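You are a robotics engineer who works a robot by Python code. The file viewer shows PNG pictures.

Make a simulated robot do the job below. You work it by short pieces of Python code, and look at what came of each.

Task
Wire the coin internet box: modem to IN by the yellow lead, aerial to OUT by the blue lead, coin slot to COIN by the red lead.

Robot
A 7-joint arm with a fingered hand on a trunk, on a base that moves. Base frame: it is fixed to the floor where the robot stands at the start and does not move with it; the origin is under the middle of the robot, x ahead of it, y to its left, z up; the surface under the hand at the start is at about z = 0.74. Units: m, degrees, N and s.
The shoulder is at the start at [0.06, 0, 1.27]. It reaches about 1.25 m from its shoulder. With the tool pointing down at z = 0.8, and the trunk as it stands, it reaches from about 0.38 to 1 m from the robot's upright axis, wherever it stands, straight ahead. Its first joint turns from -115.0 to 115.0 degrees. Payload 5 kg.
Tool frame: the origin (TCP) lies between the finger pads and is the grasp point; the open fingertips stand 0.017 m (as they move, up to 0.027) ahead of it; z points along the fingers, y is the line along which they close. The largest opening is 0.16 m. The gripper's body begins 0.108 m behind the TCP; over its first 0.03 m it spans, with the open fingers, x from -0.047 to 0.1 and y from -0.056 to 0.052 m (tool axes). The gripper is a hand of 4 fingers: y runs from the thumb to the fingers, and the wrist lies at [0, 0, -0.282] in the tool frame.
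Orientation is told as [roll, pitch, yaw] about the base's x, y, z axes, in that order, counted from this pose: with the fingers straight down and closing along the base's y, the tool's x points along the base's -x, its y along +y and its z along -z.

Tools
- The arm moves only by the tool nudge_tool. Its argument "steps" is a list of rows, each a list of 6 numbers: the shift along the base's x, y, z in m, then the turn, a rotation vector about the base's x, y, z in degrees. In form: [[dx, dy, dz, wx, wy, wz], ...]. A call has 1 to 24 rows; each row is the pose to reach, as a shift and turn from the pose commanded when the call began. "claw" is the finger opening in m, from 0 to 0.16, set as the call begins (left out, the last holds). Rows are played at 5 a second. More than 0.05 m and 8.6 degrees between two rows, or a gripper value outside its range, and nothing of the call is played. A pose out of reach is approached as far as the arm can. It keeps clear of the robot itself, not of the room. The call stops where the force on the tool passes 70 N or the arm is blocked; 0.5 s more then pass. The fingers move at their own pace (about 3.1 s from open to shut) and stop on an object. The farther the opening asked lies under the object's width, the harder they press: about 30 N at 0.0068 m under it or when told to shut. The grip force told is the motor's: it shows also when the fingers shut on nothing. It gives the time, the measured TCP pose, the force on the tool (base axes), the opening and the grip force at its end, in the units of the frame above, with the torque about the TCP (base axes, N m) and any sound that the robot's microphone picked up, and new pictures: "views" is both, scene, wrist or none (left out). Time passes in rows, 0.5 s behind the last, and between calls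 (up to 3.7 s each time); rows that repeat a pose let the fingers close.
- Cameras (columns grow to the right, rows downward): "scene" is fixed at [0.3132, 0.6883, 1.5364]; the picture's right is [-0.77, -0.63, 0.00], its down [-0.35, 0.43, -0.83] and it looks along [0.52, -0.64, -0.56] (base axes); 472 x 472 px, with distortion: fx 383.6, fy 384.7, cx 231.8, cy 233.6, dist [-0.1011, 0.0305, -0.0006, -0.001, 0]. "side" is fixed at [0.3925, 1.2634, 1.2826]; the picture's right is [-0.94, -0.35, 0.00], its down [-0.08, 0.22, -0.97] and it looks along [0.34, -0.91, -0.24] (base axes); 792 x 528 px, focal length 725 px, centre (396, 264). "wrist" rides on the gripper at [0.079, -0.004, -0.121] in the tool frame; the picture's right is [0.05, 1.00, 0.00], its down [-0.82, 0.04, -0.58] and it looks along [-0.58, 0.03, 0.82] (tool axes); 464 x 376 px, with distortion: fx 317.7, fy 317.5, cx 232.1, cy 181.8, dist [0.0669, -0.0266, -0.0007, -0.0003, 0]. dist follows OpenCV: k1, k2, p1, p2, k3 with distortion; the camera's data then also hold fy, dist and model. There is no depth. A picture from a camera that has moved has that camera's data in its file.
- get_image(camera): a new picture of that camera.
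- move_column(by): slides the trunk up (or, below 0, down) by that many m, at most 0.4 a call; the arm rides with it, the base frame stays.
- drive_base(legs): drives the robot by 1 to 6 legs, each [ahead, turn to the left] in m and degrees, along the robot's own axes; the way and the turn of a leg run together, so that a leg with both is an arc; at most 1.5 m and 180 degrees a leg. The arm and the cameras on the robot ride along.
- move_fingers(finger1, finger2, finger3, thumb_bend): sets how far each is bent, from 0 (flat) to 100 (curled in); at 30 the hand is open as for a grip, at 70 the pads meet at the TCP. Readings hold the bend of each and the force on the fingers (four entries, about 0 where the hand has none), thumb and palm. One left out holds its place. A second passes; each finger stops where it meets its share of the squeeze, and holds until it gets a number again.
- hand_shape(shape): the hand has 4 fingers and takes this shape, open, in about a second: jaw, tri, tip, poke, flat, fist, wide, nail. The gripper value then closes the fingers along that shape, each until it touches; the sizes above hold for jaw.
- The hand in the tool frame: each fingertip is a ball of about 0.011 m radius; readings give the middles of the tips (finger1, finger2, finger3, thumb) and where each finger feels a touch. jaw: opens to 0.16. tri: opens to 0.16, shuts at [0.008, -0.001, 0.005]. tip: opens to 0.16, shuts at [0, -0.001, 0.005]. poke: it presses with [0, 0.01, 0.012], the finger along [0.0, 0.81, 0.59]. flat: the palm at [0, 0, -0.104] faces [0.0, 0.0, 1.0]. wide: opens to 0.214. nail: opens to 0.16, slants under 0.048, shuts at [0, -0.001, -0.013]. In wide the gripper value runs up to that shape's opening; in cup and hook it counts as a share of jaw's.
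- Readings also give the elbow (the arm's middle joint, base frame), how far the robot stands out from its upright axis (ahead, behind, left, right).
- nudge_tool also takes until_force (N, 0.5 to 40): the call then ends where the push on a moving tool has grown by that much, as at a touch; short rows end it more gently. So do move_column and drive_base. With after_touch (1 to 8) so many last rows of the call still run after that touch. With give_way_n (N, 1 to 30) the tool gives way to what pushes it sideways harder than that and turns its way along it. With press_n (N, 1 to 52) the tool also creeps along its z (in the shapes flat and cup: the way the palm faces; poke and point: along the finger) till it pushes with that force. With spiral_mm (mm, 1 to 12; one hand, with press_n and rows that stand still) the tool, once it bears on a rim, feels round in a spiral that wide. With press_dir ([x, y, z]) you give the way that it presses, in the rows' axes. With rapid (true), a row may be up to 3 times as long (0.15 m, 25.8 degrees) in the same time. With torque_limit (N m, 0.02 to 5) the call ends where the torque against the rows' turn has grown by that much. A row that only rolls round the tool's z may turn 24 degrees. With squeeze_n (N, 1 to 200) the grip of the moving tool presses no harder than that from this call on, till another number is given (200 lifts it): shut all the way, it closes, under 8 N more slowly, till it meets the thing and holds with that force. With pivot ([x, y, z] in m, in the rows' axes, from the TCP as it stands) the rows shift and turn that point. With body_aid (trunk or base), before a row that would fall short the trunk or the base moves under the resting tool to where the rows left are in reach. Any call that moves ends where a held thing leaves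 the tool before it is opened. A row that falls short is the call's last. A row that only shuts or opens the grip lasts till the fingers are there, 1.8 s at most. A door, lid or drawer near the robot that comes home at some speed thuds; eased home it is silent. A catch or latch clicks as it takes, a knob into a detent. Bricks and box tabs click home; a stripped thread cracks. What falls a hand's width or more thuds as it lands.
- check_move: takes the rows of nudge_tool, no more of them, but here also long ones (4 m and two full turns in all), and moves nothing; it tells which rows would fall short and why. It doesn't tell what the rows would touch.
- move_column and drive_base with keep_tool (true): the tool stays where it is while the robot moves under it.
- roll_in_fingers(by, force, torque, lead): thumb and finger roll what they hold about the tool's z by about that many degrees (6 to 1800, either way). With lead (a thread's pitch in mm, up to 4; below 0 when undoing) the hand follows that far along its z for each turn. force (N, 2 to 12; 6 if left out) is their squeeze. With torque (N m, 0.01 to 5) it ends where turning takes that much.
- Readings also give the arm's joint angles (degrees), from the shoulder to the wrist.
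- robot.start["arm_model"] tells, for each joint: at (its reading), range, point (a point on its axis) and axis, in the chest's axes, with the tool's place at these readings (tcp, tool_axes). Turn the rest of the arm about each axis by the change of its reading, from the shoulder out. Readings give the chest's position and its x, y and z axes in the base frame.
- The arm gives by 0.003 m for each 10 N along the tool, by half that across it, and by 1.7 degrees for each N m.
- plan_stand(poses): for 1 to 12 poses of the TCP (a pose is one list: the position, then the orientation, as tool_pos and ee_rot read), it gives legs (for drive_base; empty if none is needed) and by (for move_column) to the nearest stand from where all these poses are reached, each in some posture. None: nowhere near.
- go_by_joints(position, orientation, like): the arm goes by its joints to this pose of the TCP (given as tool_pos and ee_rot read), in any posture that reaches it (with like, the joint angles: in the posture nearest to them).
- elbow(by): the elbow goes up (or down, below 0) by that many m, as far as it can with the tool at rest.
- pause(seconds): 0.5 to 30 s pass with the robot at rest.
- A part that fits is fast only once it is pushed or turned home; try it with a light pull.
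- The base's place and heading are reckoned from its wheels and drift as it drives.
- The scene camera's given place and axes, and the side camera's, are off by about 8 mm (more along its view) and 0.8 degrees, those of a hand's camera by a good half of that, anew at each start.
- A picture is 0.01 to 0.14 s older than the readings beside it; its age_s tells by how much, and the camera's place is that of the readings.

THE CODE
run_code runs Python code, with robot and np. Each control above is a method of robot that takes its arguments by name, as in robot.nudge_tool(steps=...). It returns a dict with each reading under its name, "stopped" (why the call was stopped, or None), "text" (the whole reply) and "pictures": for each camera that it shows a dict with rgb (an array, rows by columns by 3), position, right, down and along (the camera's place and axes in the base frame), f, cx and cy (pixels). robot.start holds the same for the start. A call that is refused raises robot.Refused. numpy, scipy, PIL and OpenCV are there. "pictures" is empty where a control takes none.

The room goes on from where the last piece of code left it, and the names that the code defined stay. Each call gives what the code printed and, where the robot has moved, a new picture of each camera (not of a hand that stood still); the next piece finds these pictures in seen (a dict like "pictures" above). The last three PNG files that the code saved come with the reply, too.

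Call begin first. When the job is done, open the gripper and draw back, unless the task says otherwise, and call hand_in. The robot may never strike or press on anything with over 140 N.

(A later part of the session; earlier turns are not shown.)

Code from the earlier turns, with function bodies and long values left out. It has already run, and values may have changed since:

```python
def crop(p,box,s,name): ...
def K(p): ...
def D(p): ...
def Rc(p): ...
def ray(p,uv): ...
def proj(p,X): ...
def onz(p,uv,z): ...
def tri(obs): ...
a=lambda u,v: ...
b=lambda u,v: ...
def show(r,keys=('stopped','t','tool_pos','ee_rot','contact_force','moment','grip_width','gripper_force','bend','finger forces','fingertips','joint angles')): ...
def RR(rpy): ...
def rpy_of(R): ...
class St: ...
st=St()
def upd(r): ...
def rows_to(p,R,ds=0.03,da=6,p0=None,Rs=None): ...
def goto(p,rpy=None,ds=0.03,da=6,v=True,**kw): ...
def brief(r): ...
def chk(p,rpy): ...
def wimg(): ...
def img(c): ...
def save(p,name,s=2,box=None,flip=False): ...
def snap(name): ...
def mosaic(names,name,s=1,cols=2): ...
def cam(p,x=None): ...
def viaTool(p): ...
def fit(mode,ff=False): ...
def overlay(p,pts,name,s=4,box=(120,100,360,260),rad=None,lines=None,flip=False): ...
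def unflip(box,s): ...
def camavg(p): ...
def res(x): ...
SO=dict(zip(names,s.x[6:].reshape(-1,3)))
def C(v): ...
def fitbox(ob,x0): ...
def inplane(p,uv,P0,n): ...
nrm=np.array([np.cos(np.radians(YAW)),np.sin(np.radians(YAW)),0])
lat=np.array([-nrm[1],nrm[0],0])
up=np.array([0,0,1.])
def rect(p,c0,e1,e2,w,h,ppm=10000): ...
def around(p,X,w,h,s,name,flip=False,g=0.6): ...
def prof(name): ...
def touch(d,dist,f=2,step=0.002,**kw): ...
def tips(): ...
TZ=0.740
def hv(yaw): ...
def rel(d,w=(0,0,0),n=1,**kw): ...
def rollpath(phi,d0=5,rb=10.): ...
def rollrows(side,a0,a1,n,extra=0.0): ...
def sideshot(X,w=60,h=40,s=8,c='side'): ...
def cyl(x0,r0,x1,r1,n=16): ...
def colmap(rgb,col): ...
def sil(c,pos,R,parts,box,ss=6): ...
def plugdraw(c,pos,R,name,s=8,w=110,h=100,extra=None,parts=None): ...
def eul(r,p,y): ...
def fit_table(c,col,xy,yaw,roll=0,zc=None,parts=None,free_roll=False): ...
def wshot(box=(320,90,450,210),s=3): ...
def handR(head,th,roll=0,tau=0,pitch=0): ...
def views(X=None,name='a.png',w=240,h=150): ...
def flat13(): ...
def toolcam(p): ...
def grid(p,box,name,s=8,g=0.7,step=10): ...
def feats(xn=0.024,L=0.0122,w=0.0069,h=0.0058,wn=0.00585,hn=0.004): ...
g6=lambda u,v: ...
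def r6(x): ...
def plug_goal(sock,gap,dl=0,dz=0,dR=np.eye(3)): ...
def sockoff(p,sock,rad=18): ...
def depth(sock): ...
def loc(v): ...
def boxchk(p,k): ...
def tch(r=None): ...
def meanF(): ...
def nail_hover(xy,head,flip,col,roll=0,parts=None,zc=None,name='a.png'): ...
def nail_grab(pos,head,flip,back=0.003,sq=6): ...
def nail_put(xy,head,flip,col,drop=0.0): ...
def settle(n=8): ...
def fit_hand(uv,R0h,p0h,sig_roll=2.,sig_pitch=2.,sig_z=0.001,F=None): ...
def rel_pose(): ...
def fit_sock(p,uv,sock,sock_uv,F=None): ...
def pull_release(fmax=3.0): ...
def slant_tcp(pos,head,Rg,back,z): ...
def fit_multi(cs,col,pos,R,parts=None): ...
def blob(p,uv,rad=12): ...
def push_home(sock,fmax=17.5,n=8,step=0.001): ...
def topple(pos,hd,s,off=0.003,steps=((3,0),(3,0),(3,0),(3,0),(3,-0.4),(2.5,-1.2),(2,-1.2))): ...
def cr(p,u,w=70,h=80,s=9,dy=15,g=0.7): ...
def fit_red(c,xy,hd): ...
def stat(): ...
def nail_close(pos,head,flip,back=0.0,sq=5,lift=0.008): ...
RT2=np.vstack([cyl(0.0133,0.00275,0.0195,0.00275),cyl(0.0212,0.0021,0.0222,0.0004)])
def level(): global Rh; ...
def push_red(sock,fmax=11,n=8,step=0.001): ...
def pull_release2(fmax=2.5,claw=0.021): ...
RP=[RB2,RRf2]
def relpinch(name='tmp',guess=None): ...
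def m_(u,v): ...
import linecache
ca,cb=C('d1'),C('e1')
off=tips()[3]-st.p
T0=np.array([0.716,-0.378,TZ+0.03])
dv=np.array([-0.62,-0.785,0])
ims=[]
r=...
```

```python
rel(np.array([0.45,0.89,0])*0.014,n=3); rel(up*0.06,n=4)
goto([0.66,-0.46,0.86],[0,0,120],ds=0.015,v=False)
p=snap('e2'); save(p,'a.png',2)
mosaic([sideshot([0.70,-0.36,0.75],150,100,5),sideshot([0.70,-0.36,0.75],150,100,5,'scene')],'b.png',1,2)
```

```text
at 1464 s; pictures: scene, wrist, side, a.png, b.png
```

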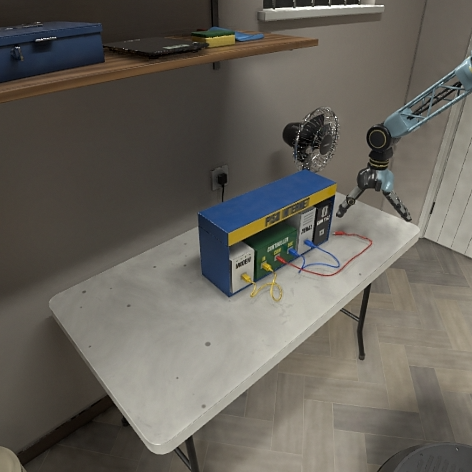

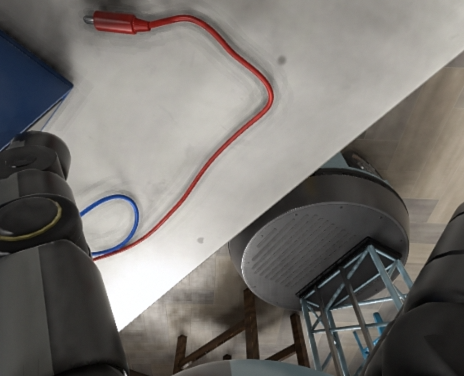

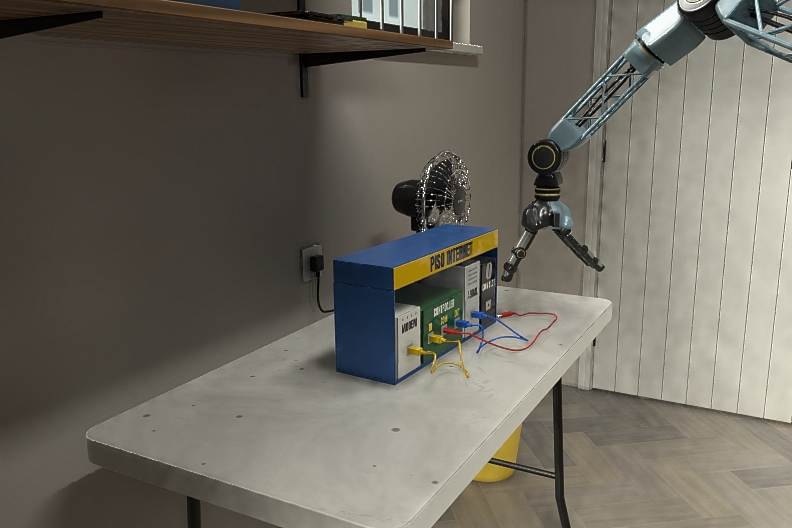

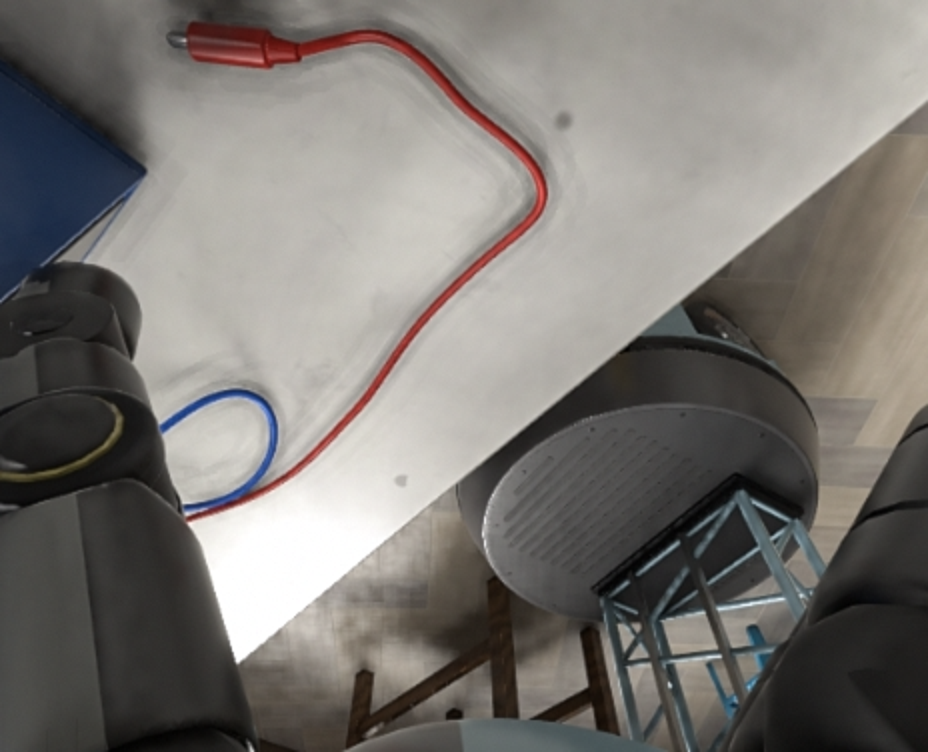

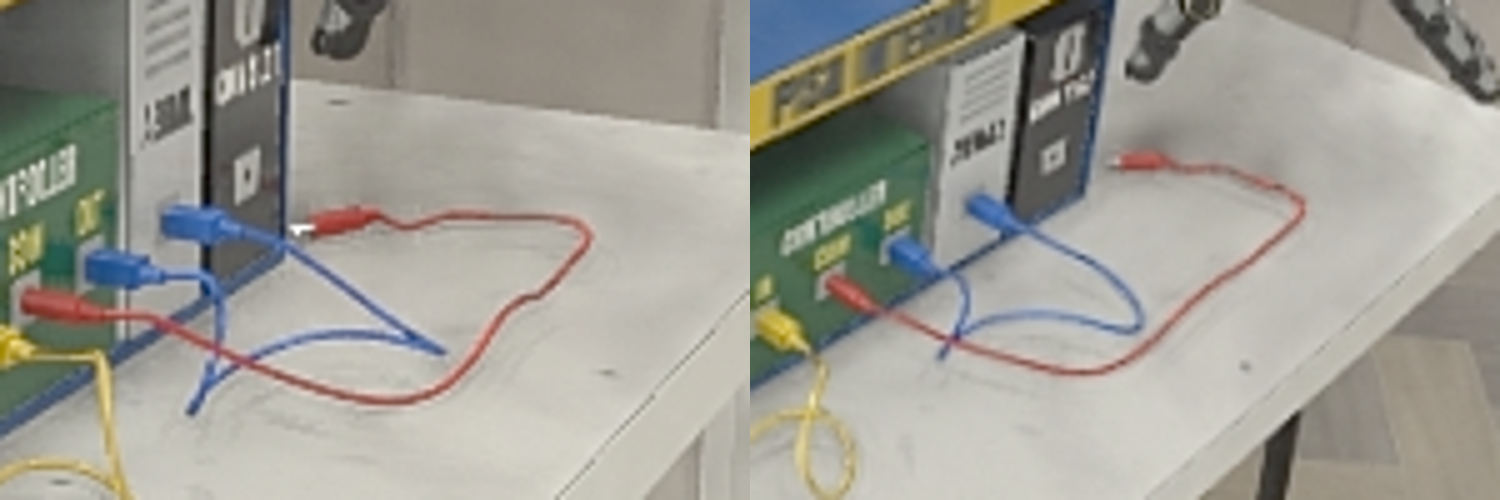

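```python
c=C('e2')
X=inplane(c,(115,22),np.array([0,0,TZ+0.006]),up); print(X)
pos,R,x,e=fit_red(c,X[:2],28); print(pos,x,e); d_=pos-SO['slot']; print(d_@nrm,d_@lat)
for uv in [(300,50),(370,36),(420,60),(470,115),(520,150),(543,190),(500,245),(420,325),(360,400),(290,475),(143,173)]:
    X=inplane(c,(uv[0]/2-.25,uv[1]/2-.25),np.array([0,0,TZ+0.002]),up); d_=X-SO['slot']; print(uv,X.round(3),np.round([d_@nrm,d_@lat],3))
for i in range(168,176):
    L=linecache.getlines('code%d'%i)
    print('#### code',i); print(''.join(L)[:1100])
```

```text
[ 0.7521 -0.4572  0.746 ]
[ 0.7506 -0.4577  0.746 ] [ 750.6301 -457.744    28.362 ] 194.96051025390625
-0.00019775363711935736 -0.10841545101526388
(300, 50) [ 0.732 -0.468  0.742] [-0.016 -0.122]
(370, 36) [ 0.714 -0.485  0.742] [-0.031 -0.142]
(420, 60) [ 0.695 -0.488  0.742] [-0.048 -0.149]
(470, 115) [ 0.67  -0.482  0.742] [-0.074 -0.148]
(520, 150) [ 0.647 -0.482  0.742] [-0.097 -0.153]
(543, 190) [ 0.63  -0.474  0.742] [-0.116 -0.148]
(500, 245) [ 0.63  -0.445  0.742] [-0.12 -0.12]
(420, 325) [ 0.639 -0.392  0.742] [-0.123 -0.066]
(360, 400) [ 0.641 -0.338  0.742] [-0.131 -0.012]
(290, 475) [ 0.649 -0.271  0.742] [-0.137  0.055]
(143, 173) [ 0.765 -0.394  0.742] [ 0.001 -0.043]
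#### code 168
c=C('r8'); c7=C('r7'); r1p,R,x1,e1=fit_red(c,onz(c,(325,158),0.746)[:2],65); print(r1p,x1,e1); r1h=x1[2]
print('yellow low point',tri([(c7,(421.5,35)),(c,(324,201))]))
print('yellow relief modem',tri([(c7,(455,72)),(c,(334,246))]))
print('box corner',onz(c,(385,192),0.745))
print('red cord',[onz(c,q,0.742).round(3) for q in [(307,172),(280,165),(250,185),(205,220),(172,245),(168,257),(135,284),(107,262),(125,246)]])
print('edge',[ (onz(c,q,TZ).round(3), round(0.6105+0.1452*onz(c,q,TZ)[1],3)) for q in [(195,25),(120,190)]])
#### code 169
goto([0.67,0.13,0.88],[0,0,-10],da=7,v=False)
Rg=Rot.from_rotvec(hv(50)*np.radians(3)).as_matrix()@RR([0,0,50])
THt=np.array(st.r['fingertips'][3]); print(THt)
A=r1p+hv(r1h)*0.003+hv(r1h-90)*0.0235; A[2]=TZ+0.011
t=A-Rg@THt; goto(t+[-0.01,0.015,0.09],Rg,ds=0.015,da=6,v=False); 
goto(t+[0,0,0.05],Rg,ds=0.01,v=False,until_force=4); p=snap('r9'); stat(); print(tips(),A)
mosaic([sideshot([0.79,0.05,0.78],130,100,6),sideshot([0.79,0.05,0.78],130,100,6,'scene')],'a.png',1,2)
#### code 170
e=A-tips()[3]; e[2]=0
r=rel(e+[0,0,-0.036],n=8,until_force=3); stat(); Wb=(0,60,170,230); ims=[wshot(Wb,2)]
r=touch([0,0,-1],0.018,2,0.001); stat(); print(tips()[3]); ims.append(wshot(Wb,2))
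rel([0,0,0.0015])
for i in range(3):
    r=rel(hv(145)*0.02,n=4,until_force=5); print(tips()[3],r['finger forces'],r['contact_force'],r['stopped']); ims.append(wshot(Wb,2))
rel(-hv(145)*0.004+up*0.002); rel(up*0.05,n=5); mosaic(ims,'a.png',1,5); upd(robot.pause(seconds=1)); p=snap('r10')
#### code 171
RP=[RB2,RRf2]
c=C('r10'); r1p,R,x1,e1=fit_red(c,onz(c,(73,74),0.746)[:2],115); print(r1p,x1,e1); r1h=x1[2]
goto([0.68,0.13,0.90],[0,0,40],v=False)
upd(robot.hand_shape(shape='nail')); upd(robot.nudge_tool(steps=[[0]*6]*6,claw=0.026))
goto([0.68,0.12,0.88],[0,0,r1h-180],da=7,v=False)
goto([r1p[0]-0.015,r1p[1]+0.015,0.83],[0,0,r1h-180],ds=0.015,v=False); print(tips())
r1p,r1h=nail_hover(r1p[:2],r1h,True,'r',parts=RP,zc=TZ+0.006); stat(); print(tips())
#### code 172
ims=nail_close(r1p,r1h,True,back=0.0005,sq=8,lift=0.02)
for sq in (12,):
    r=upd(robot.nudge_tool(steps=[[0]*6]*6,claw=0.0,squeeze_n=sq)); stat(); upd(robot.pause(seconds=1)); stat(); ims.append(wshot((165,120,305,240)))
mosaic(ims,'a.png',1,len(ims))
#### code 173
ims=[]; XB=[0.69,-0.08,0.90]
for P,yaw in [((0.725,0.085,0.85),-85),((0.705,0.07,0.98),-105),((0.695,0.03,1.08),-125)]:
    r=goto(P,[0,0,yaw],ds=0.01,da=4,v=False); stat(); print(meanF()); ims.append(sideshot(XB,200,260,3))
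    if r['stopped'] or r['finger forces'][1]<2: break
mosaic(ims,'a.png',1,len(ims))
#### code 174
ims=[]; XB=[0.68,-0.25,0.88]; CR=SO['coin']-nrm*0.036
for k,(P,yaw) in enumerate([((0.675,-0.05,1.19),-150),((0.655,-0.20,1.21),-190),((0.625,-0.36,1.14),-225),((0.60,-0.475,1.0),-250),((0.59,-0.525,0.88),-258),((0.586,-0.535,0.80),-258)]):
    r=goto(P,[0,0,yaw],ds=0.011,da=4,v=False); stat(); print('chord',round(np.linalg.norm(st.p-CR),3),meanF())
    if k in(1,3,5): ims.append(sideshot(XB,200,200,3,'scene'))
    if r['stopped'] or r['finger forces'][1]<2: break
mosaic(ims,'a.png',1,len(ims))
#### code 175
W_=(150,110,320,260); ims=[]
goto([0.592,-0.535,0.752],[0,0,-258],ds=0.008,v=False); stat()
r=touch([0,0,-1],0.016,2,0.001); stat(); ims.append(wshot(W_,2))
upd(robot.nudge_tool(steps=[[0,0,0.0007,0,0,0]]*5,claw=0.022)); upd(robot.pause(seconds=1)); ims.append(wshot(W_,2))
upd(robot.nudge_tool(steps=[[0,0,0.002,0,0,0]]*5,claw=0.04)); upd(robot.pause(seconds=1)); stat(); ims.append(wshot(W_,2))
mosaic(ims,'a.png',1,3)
at 1464 s; pictures: none, as the robot has not moved
```

```python
r1p=pos; r1h=x[2]
Rg=RR([0,0,130]); THt=np.array(st.r['fingertips'][3]); print(THt)
A=r1p+hv(r1h)*0.006+hv(r1h+90)*0.0235; A[2]=TZ+0.011; print(A)
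t=A-Rg@THt
goto(t+[0,0,0.07],Rg,ds=0.012,v=False,until_force=4); stat()
goto(t+[0,0,0.016],Rg,ds=0.01,v=False,until_force=3); stat(); print(tips()[3])
Wb=(0,40,190,230); ims=[wshot(Wb,2)]
r=touch([0,0,-1],0.02,2,0.001); stat(); print(tips()[3]); rel(up*0.002); ims.append(wshot(Wb,2))
for i in range(3):
    r=rel(hv(-105)*0.02,n=4,until_force=4); print(tips()[3],r['finger forces'],r['contact_force'],r['stopped']); ims.append(wshot(Wb,2))
    if r['stopped']: break
mosaic(ims,'a.png',1,3)
```

```text
[ 0.     -0.0934  0.0043]
[ 0.7447 -0.4342  0.751 ]
1466.6 None [ 0.675 -0.493  0.823] 0.2065 [0.0, 0.0, 0.0, 0.1, 0.0, 0.0] ]
1469.2 None [ 0.673 -0.494  0.773] 0.2065 [0.0, 0.0, 0.1, 0.0, 0.1, 0.0] ]
[ 0.7441 -0.4338  0.7683]
1473.5 stopped in row 19: the force on the tool changed by as much as was asked; the commanded pose now lies on the row's line, as far along as the tool got [ 0.673 -0.495  0.755] 0.2065 [0.0, 0.0, 0.0, 0.0, 0.7, 0.0] touch: [-, -, -, [-0.0006, -0.0935, 0.0158]]
[ 0.7441 -0.435   0.7511]
[ 0.7385 -0.4545  0.7536] [0.0, 0.1, 0.1, 0.0, 0.1, 0.0] [0.5, 0.1, 0.4] None
[ 0.7334 -0.4733  0.7537] [0.1, 0.1, 0.0, 0.0, 0.1, 0.1] [0.3, -0.7, 1.6] None
[ 0.7288 -0.4935  0.752 ] [0.0, 0.1, 0.1, 0.0, 0.1, 0.1] [0.6, -0.1, -0.1] None
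at 1478 s; pictures: scene, wrist, side, a.png
```

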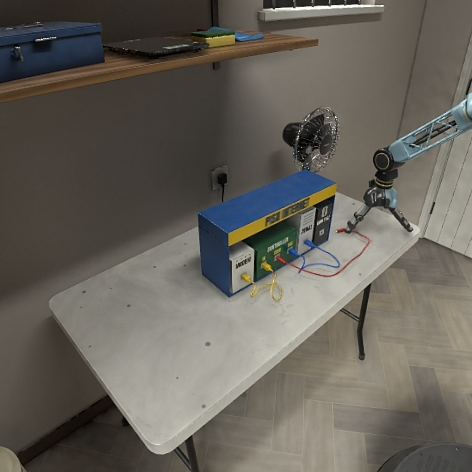

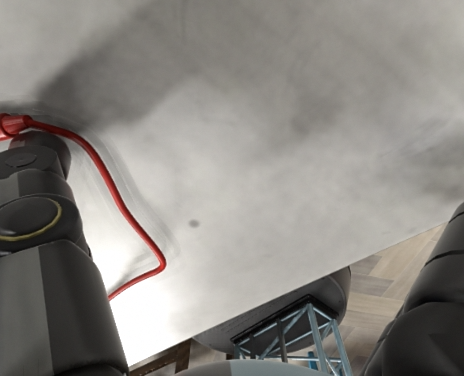

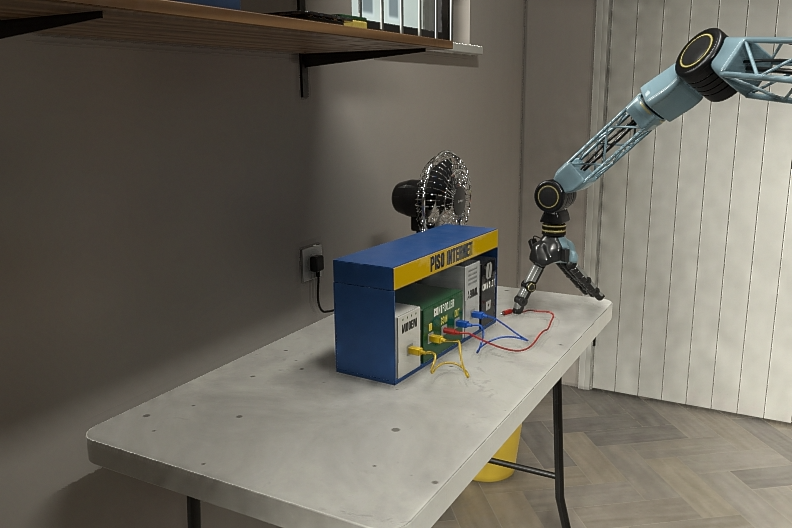

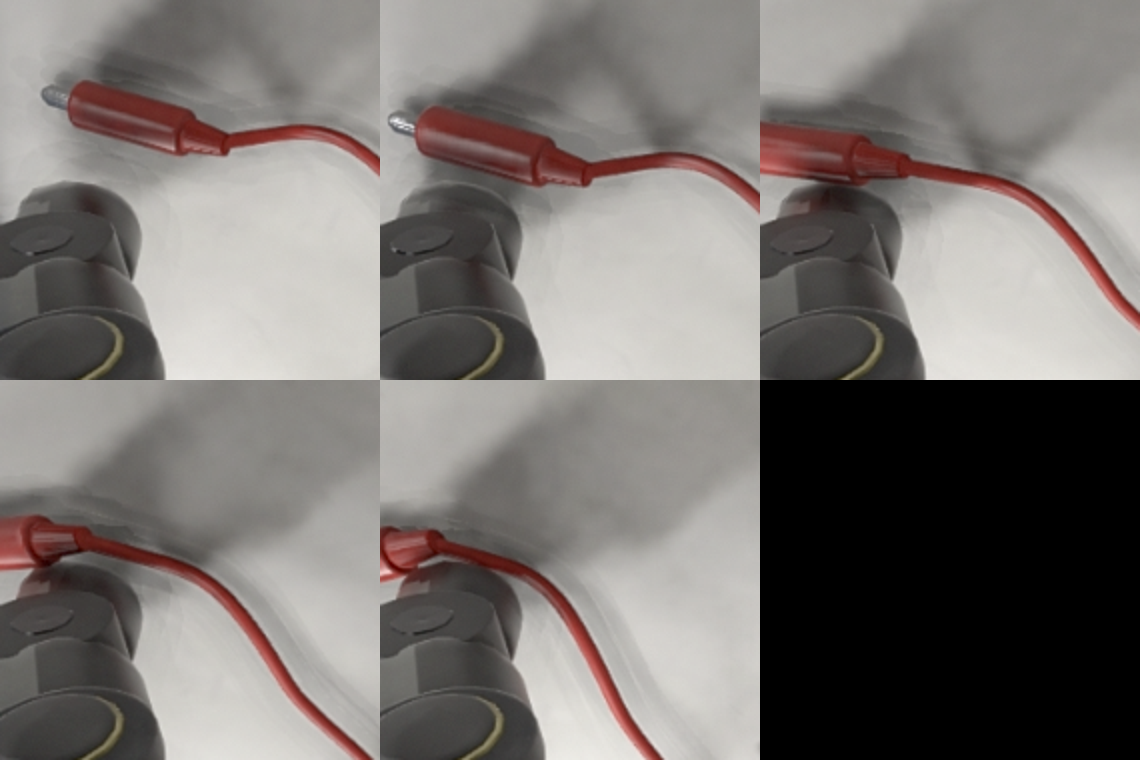

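```python
rel(hv(75)*0.004+up*0.002); rel(up*0.06,n=5)
goto([0.70,-0.52,0.84],[0,0,150],ds=0.015,v=False,until_force=4); stat()
p=snap('e3'); save(p,'a.png',2)
```

```text
1483.0 None [ 0.702 -0.519  0.84 ] 0.2064 [0.1, 0.0, 0.0, 0.0, 0.0, 0.0] ]
at 1484 s; pictures: scene, wrist, side, a.png
```

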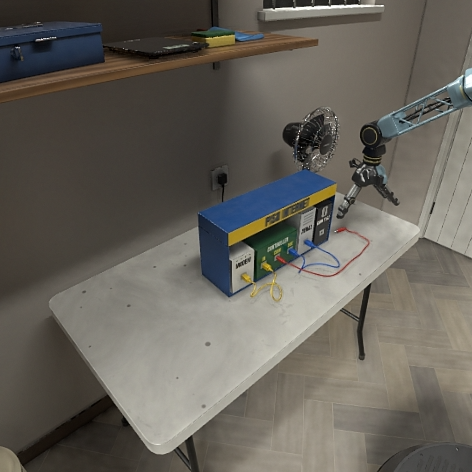

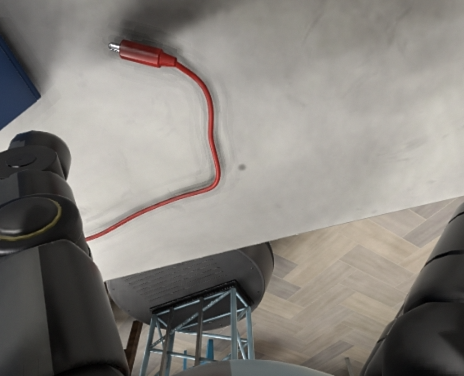

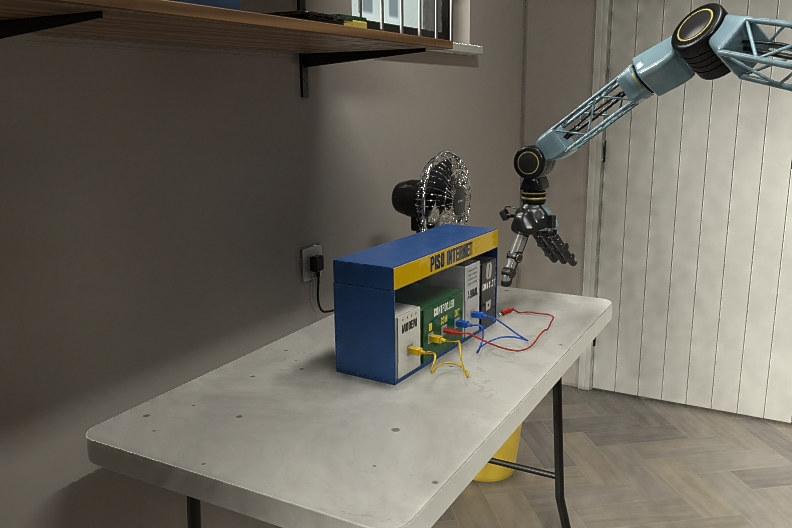

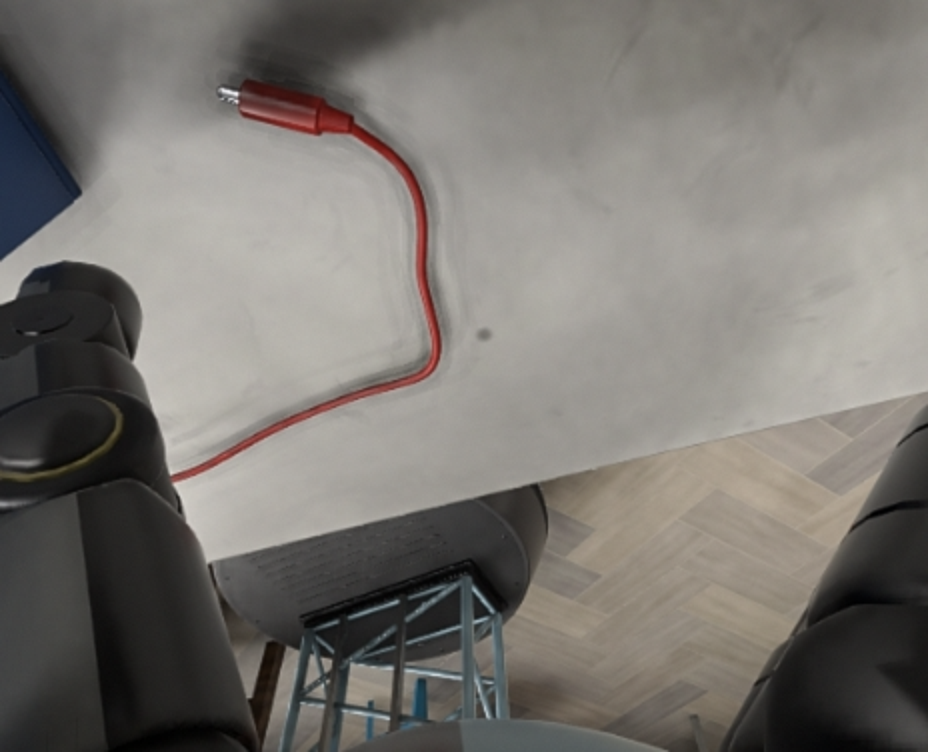

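```python
c=C('e3')
X=inplane(c,(141,53),np.array([0,0,TZ+0.006]),up)
r1p,R,x,e=fit_red(c,X[:2],47); r1h=x[2]; print(r1p,x,e); d_=r1p-SO['slot']; print(d_@nrm,d_@lat)
print([j['range'] for j in robot.start['arm_model']['joints']] if isinstance(robot.start['arm_model'],dict) and 'joints' in robot.start['arm_model'] else robot.start['arm_model'])
goto([0.61,-0.48,0.90],[0,0,150],ds=0.02,v=False)
upd(robot.hand_shape(shape='nail')); upd(robot.nudge_tool(steps=[[0]*6]*6,claw=0.026))
for yw in (220,290,350,360+r1h):
    goto([0.61,-0.48,0.90],[0,0,yw],da=7)
```

```text
[ 0.7547 -0.4825  0.746 ] [ 754.7112 -482.4895   49.5291] 242.65931701660156
0.008652976904805584 -0.13188155704805957
{'at': [49.06, 26.67, 25.26, 108.89, -15.02, 47.67, -105.96], 'range': [[-112.0, 112.0], [-18.0, 155.0], [-147.0, 147.0], [2.0, 147.0], [-164.0, 164.0], [-115.0, 115.0], [-172.0, 172.0]], 'point': [[0.0599, 0.0001, -0.0999], [0.0599, 0.0001, 0.0001], [0.104, -0.0507, 0.1339], [0.2435, -0.1835, 0.4286], [0.3723, -0.2319, 0.3602], [0.595, -0.2957, 0.1492], [0.595, -0.2957, 0.0792]], 'axis': [[0.0001, -0.0001, -1.0], [0.7555, 0.6552, 0.0], [0.2941, -0.3391, 0.8936], [0.4334, 0.8806, 0.1915], [0.7108, -0.2033, -0.6733], [0.275, 0.9614, 0.0], [0.0, 0.0, -1.0]], 'slides': [False, False, False, False, False, False, False], 'tcp': [0.595, -0.2957, -0.1325], 'tool_axes': [[-1.0, 0.0001, 0.0], [0.0001, 1.0, 0.0], [0.0, 0.0, -1.0]]}
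stopped: None | t: 1492.6 | tool_pos: [0.6125, -0.4782, 0.8988] | ee_rot: [0.1, 0.0, -140.1] | contact_force: [-1.2, 0.2, 0.9] | grip_width: 0.0261 | gripper_force: 0.1 | joint angles: [73.0, 67.8, 50.2, 90.9, -62.8, 53.2, 50.7] | elbow: [0.2287, -0.4413, 1.4401]
stopped: None | t: 1495.3 | tool_pos: [0.6096, -0.4809, 0.901] | ee_rot: [0.3, 0.1, -69.9] | contact_force: [0.5, -0.3, 0.1] | grip_width: 0.0261 | gripper_force: 0.1 | joint angles: [77.4, 72.8, 58.3, 90.9, -70.3, 59.3, -17.0] | elbow: [0.199, -0.4649, 1.4037]
stopped: None | t: 1497.4 | tool_pos: [0.6105, -0.48, 0.9004] | ee_rot: [0.0, -0.3, -9.8] | contact_force: [-1.1, -0.4, -0.1] | grip_width: 0.0261 | gripper_force: 0.1 | joint angles: [79.3, 76.6, 63.0, 91.0, -75.7, 63.3, -75.1] | elbow: [0.1903, -0.4726, 1.3769]
stopped: None | t: 1499.7 | tool_pos: [0.6082, -0.4797, 0.8993] | ee_rot: [-0.2, 0.0, 49.3] | contact_force: [-0.1, -0.2, 0.2] | grip_width: 0.0261 | gripper_force: 0.0 | joint angles: [81.0, 79.7, 67.2, 91.3, -79.5, 67.2, -133.1] | elbow: [0.1811, -0.4837, 1.3548]
at 1500 s; pictures: scene, wrist, side
```

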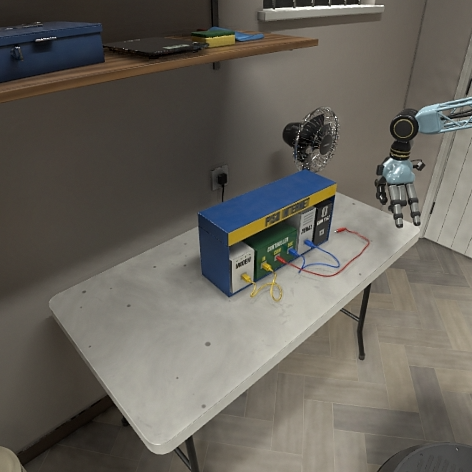

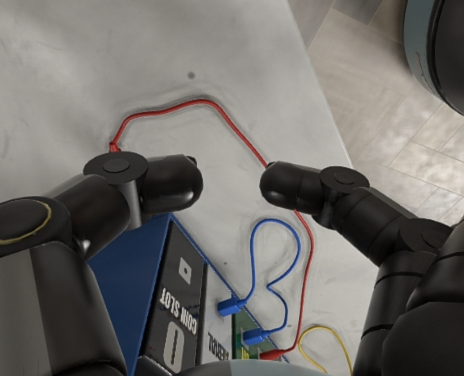

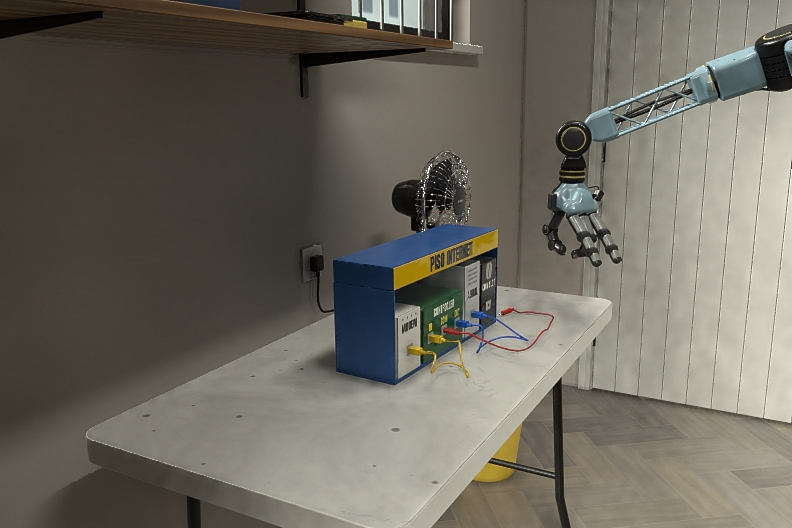

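```python
goto([0.69,-0.525,0.85],[0,0,r1h],ds=0.015,v=False,until_force=4); stat()
goto([0.745,-0.50,0.80],[0,0,r1h],ds=0.012,v=False,until_force=4); stat()
r1p,r1h=nail_hover(r1p[:2],r1h,False,'r',parts=RP,zc=TZ+0.006); stat(); print(tips(),meanF())
```

```text
1504.5 None [ 0.692 -0.526  0.85 ] 0.0261 [0.0, 0.1, 0.0, 0.0, 0.1, 0.1] ]
1508.0 None [ 0.744 -0.499  0.8  ] 0.0261 [0.0, 0.1, 0.1, 0.0, 0.0, 0.0] ]
fit [ 0.755  -0.4814  0.746 ] [ 755.0361 -481.3665   51.9145] 243.95040893554688
1509.5 None [ 0.755 -0.482  0.786] 0.0261 [0.1, 0.1, 0.0, 0.0, 0.0, 0.0] ]
[[ 0.6419 -0.4228  0.8006]
 [ 0.738  -0.4665  0.7971]
 [ 0.682  -0.3772  0.8002]
 [ 0.7748 -0.4982  0.7995]] [-0.05  0.58  0.19]
at 1510 s; pictures: scene, wrist, side, a.png
```

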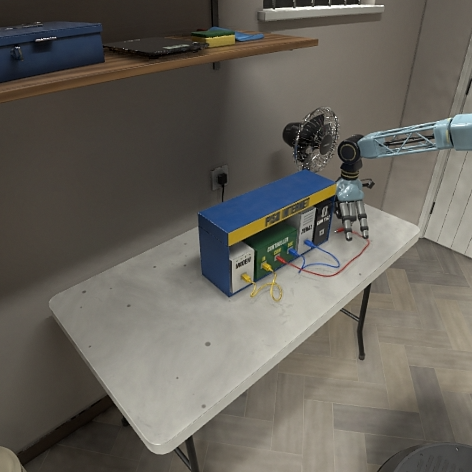

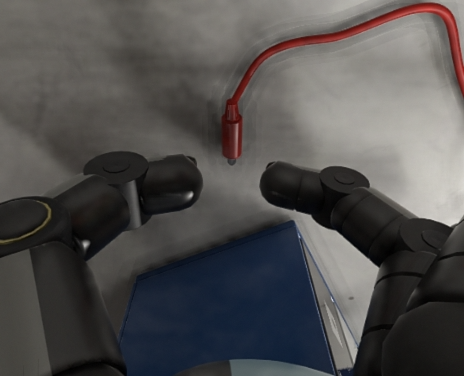

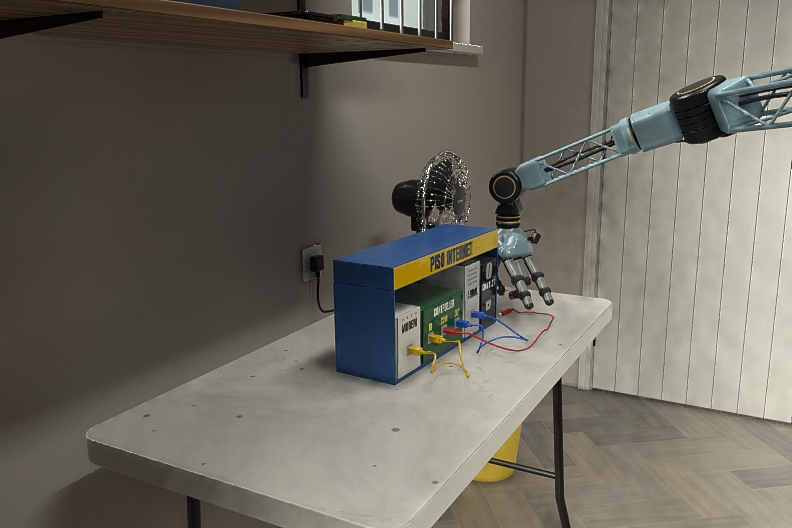

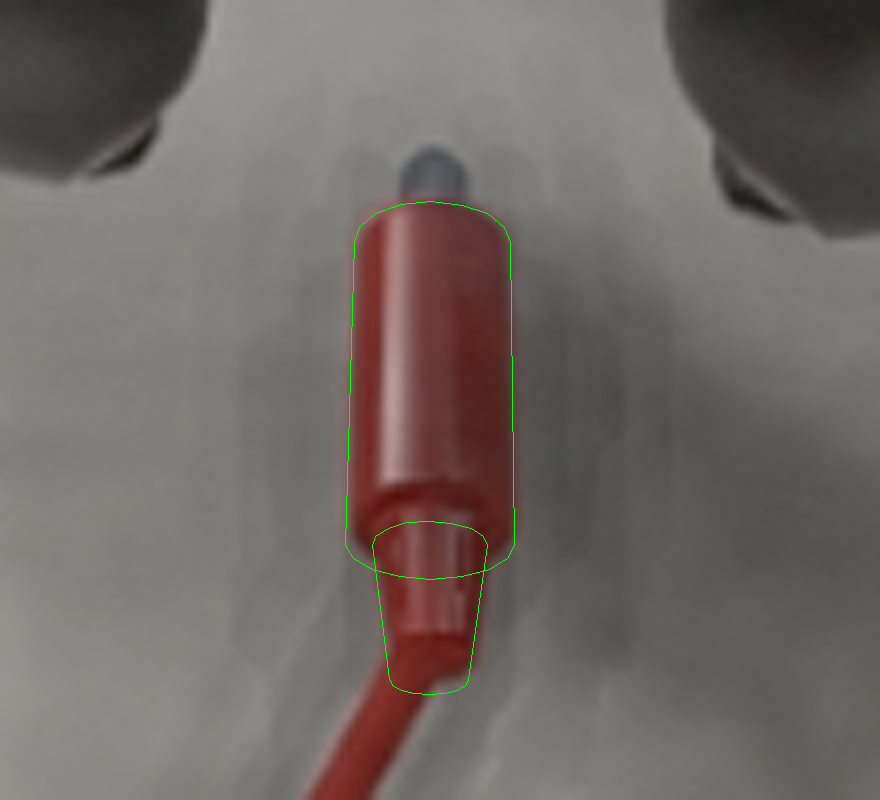

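```python
ims=nail_close(r1p,r1h,False,back=0.0005,sq=8,lift=0.015)
r=upd(robot.nudge_tool(steps=[[0]*6]*6,claw=0.0,squeeze_n=12)); stat(); upd(robot.pause(seconds=1)); stat(); ims.append(wshot((165,120,305,240)))
mosaic(ims,'a.png',1,len(ims)); print(st.r['bend'],tips())
```

```text
[ 0.7532 -0.4804  0.7398] [0.0, 0.7, 0.1, 0.0, 0.5, 0.0]
1516.9 None [ 0.752 -0.479  0.741] 0.0067 [0.0, 6.4, 3.0, 0.0, 6.5, 0.0] touch: [-, [0.0, 0.0042, -0.0101], [-0.0308, 0.1127, 0.0019], [-0.0001, -0.0081, -0.01]]
1518.0 None [ 0.753 -0.481  0.753] 0.0067 [0.0, 6.4, 0.4, 0.0, 6.6, 0.0] touch: [-, [-0.0004, 0.0039, -0.0106], [-0.03, 0.0972, 0.0134], [-0.0002, -0.0076, -0.0108]]
1519.3 None [ 0.754 -0.48   0.754] 0.0063 [0.1, 9.5, 0.1, 0.0, 9.5, 0.0] touch: [-, [0.001, 0.0038, -0.0106], -, [-0.0005, -0.0089, -0.0109]]
1520.3 None [ 0.754 -0.48   0.754] 0.0063 [0.1, 9.5, 0.1, 0.0, 9.3, 0.1] touch: [-, [-0.001, 0.0035, -0.0108], -, [-0.0003, -0.0081, -0.011]]
[22.0, 74.0, 27.0, 58.0] [[ 0.6571 -0.4417  0.7536]
 [ 0.7448 -0.4734  0.7664]
 [ 0.698  -0.3987  0.7508]
 [ 0.7685 -0.4915  0.7682]]
at 1520 s; pictures: scene, wrist, side, a.png
```

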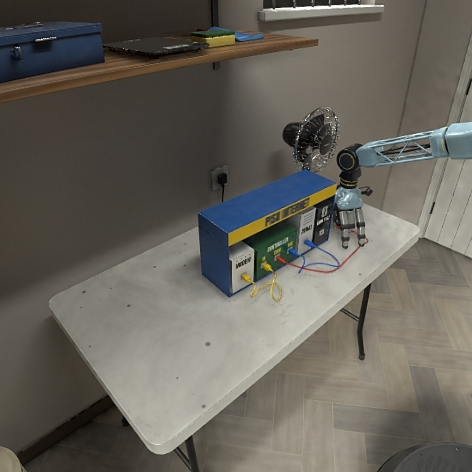

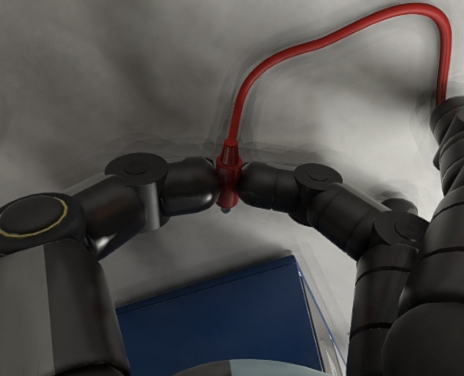

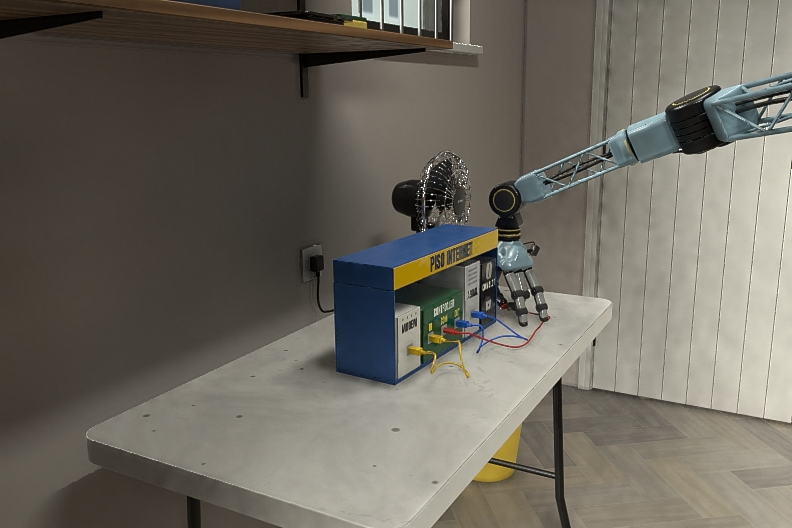

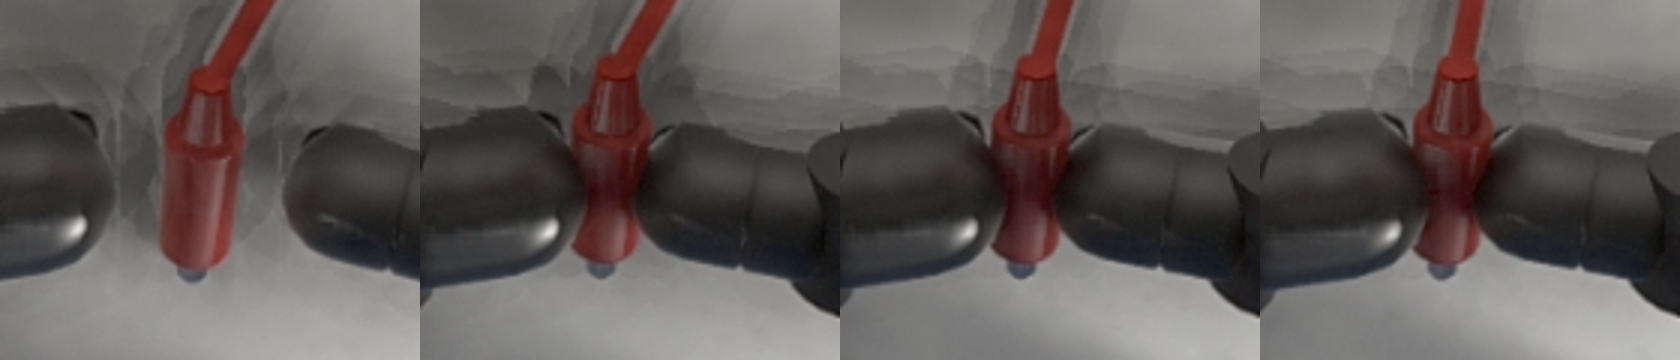

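```python
rel(up*0.02,n=3); flat13(); stat()
CR=SO['coin']-nrm*0.036; W_=(150,90,320,240); ims=[]
for P,yaw in [((0.715,-0.52,0.79),45),((0.675,-0.545,0.795),10),((0.635,-0.555,0.795),-35),((0.602,-0.555,0.79),-78)]:
    r=goto(P,[0,0,yaw],ds=0.008,da=4,v=False,until_force=4); stat(); print('chord',round(np.linalg.norm(st.p-CR),3),meanF()); ims.append(wshot(W_,2))
    if r['stopped'] or st.r['finger forces'][1]<2: break
mosaic(ims,'a.png',1,len(ims))
```

```text
1526.3 None [ 0.754 -0.48   0.773] 0.1209 [0.0, 10.0, 0.1, 0.0, 10.0, 0.1] touch: [-, [-0.0001, 0.0045, -0.0115], -, [-0.0003, -0.008, -0.0109]]
1529.1 None [ 0.715 -0.521  0.789] 0.121 [0.1, 10.0, 0.0, 0.1, 10.0, 0.0] touch: [-, [-0.0006, 0.004, -0.0111], -, [-0.0003, -0.0083, -0.0118]]
chord 0.395 [ 0.25  0.1  -0.38]
1532.1 None [ 0.675 -0.544  0.795] 0.121 [0.0, 10.0, 0.1, 0.0, 10.0, 0.0] touch: [-, [-0.0003, 0.0038, -0.0116], -, [-0.0002, -0.0081, -0.011]]
chord 0.426 [-0.15  0.17 -0.2 ]
1535.5 None [ 0.634 -0.555  0.794] 0.121 [0.0, 10.0, 0.0, 0.0, 10.0, 0.1] touch: [-, [-0.0005, 0.0046, -0.0104], -, [-0.0002, -0.0082, -0.0111]]
chord 0.448 [-0.16  0.15  0.06]
1538.8 None [ 0.602 -0.555  0.789] 0.121 [0.0, 9.9, 0.0, 0.0, 9.9, 0.0] touch: [-, [-0.0003, 0.0041, -0.0105], -, [0.0003, -0.0078, -0.0107]]
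chord 0.46 [ 0.28 -0.27 -0.11]
at 1539 s; pictures: scene, wrist, side, a.png
```

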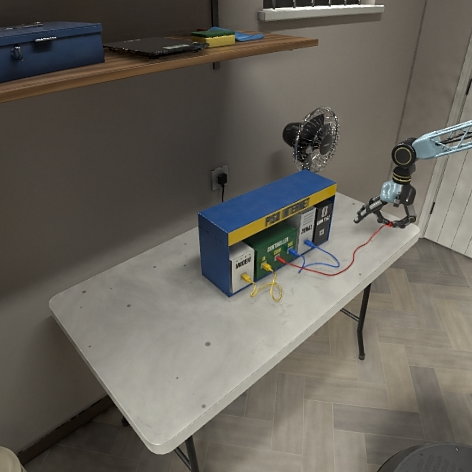

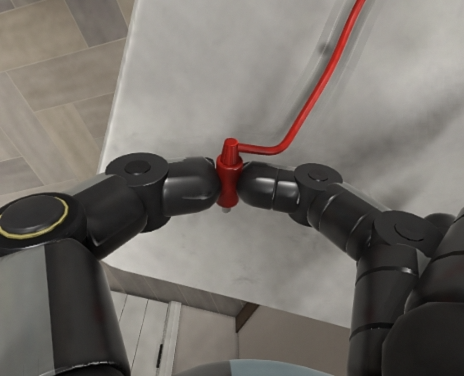

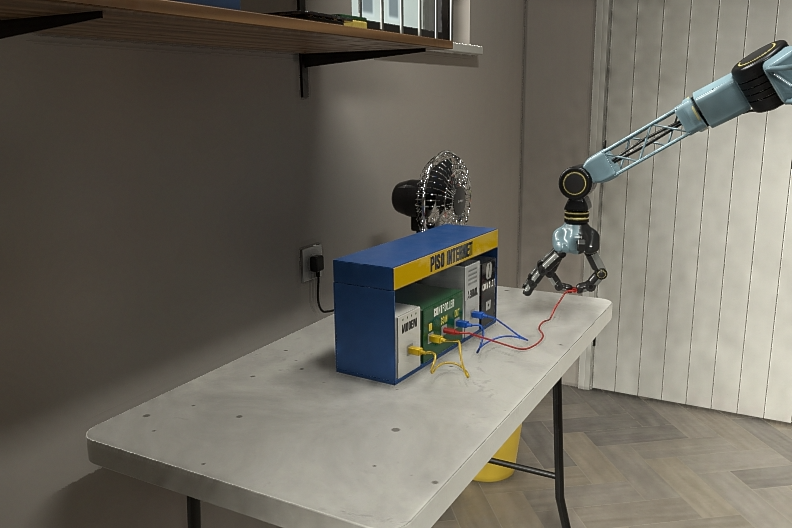

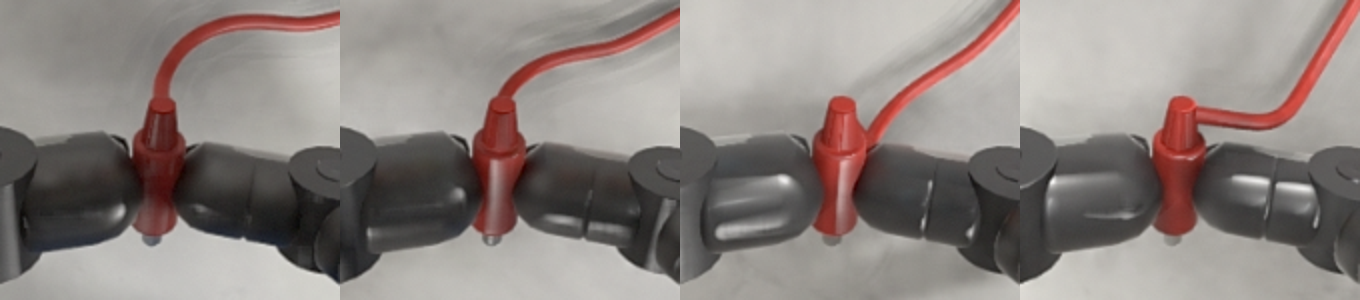

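```python
ims=[]
goto([0.597,-0.56,0.752],[0,0,-79],ds=0.008,v=False,until_force=3); stat(); ims.append(wshot(W_,2))
for P in ((0.590,-0.582,0.748),(0.585,-0.598,0.746)):
    r=goto(P,[0,0,-80],ds=0.004,v=False,until_force=2.5); stat(); print(meanF()); ims.append(wshot(W_,2))
    if r['stopped']: break
mosaic(ims,'a.png',1,len(ims))
```

```text
1541.5 None [ 0.597 -0.561  0.75 ] 0.121 [0.1, 9.8, 0.0, 0.0, 9.9, 0.0] touch: [-, [-0.0003, 0.0047, -0.0108], -, [0.0, -0.0075, -0.0121]]
1543.1 None [ 0.59  -0.581  0.751] 0.121 [0.0, 9.8, 0.1, 0.0, 9.8, 0.0] touch: [-, [-0.0006, 0.0042, -0.0112], -, [0.0006, -0.0075, -0.0111]]
[ 0.02  0.37 -0.1 ]
1545.1 None [ 0.583 -0.597  0.745] 0.1209 [0.0, 9.9, 0.0, 0.0, 9.8, 0.0] touch: [-, [-0.0007, 0.0037, -0.0104], -, [-0.0004, -0.0085, -0.0109]]
[-0.03  0.36 -0.05]
at 1546 s; pictures: scene, wrist, side, a.png
```

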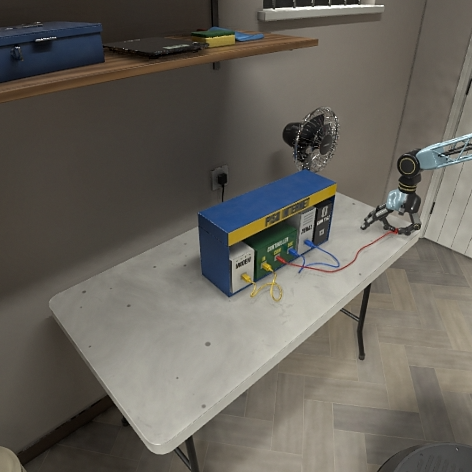

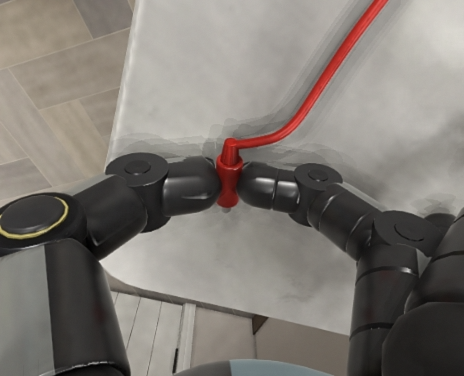

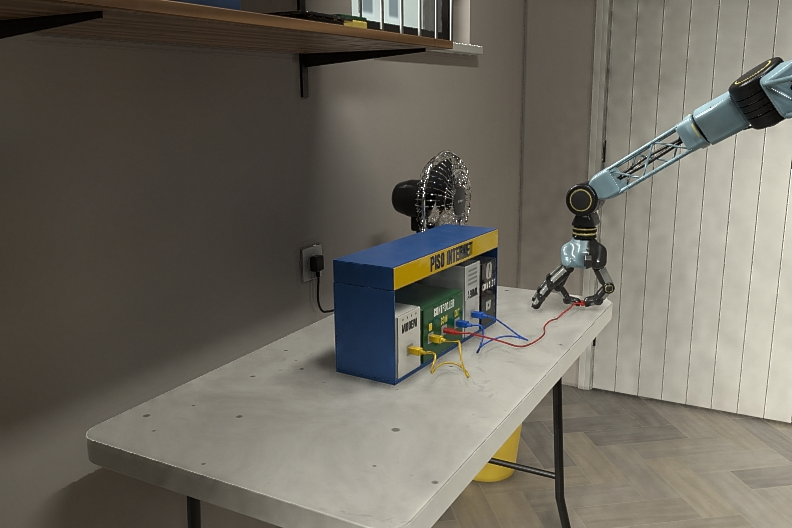

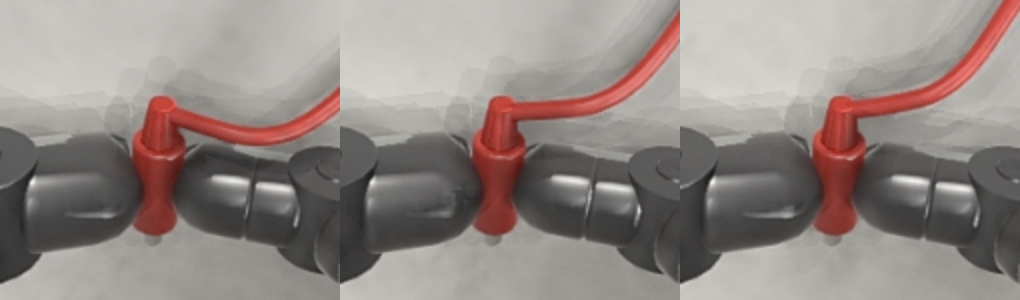

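```python
ims=[]
r=touch([0,0,-1],0.008,2,0.001); stat()
upd(robot.nudge_tool(steps=[[0,0,0.0007,0,0,0]]*5,claw=0.022)); upd(robot.pause(seconds=1)); ims.append(wshot(W_,2))
upd(robot.nudge_tool(steps=[[0,0,0.002,0,0,0]]*5,claw=0.04)); upd(robot.pause(seconds=1)); stat(); ims.append(wshot(W_,2))
rel([0,0,0.04],n=4); p=snap('np'); ims.append(wshot(W_,2))
r1p,R,x,e=fit_red(C(p),(0.584,-0.597),-80); print(r1p,x,e); hd=x[2]
mosaic(ims,'a.png',1,3); plugdraw(C(p),r1p,R,'b.png',parts=[(q,(0,255,0)) for q in RP+[RT2]])
```

```text
1547.5 stopped in row 6: the force on the tool changed by as much as was asked; the commanded pose now lies on the row's line, as far along as the tool got [ 0.585 -0.598  0.741] 0.1289 [0.0, 9.9, 0.0, 0.1, 9.7, 0.0] touch: [-, [0.0005, 0.0045, -0.0113], -, [-0.0004, -0.0074, -0.011]]
1552.7 None [ 0.584 -0.599  0.745] 0.0372 [0.0, 0.1, 0.1, 0.0, 0.0, 0.0] ]
[ 0.582 -0.595  0.746] [ 581.9813 -595.0248  -86.5908] 314.5881652832031
at 1554 s; pictures: scene, wrist, side, a.png, b.png
```

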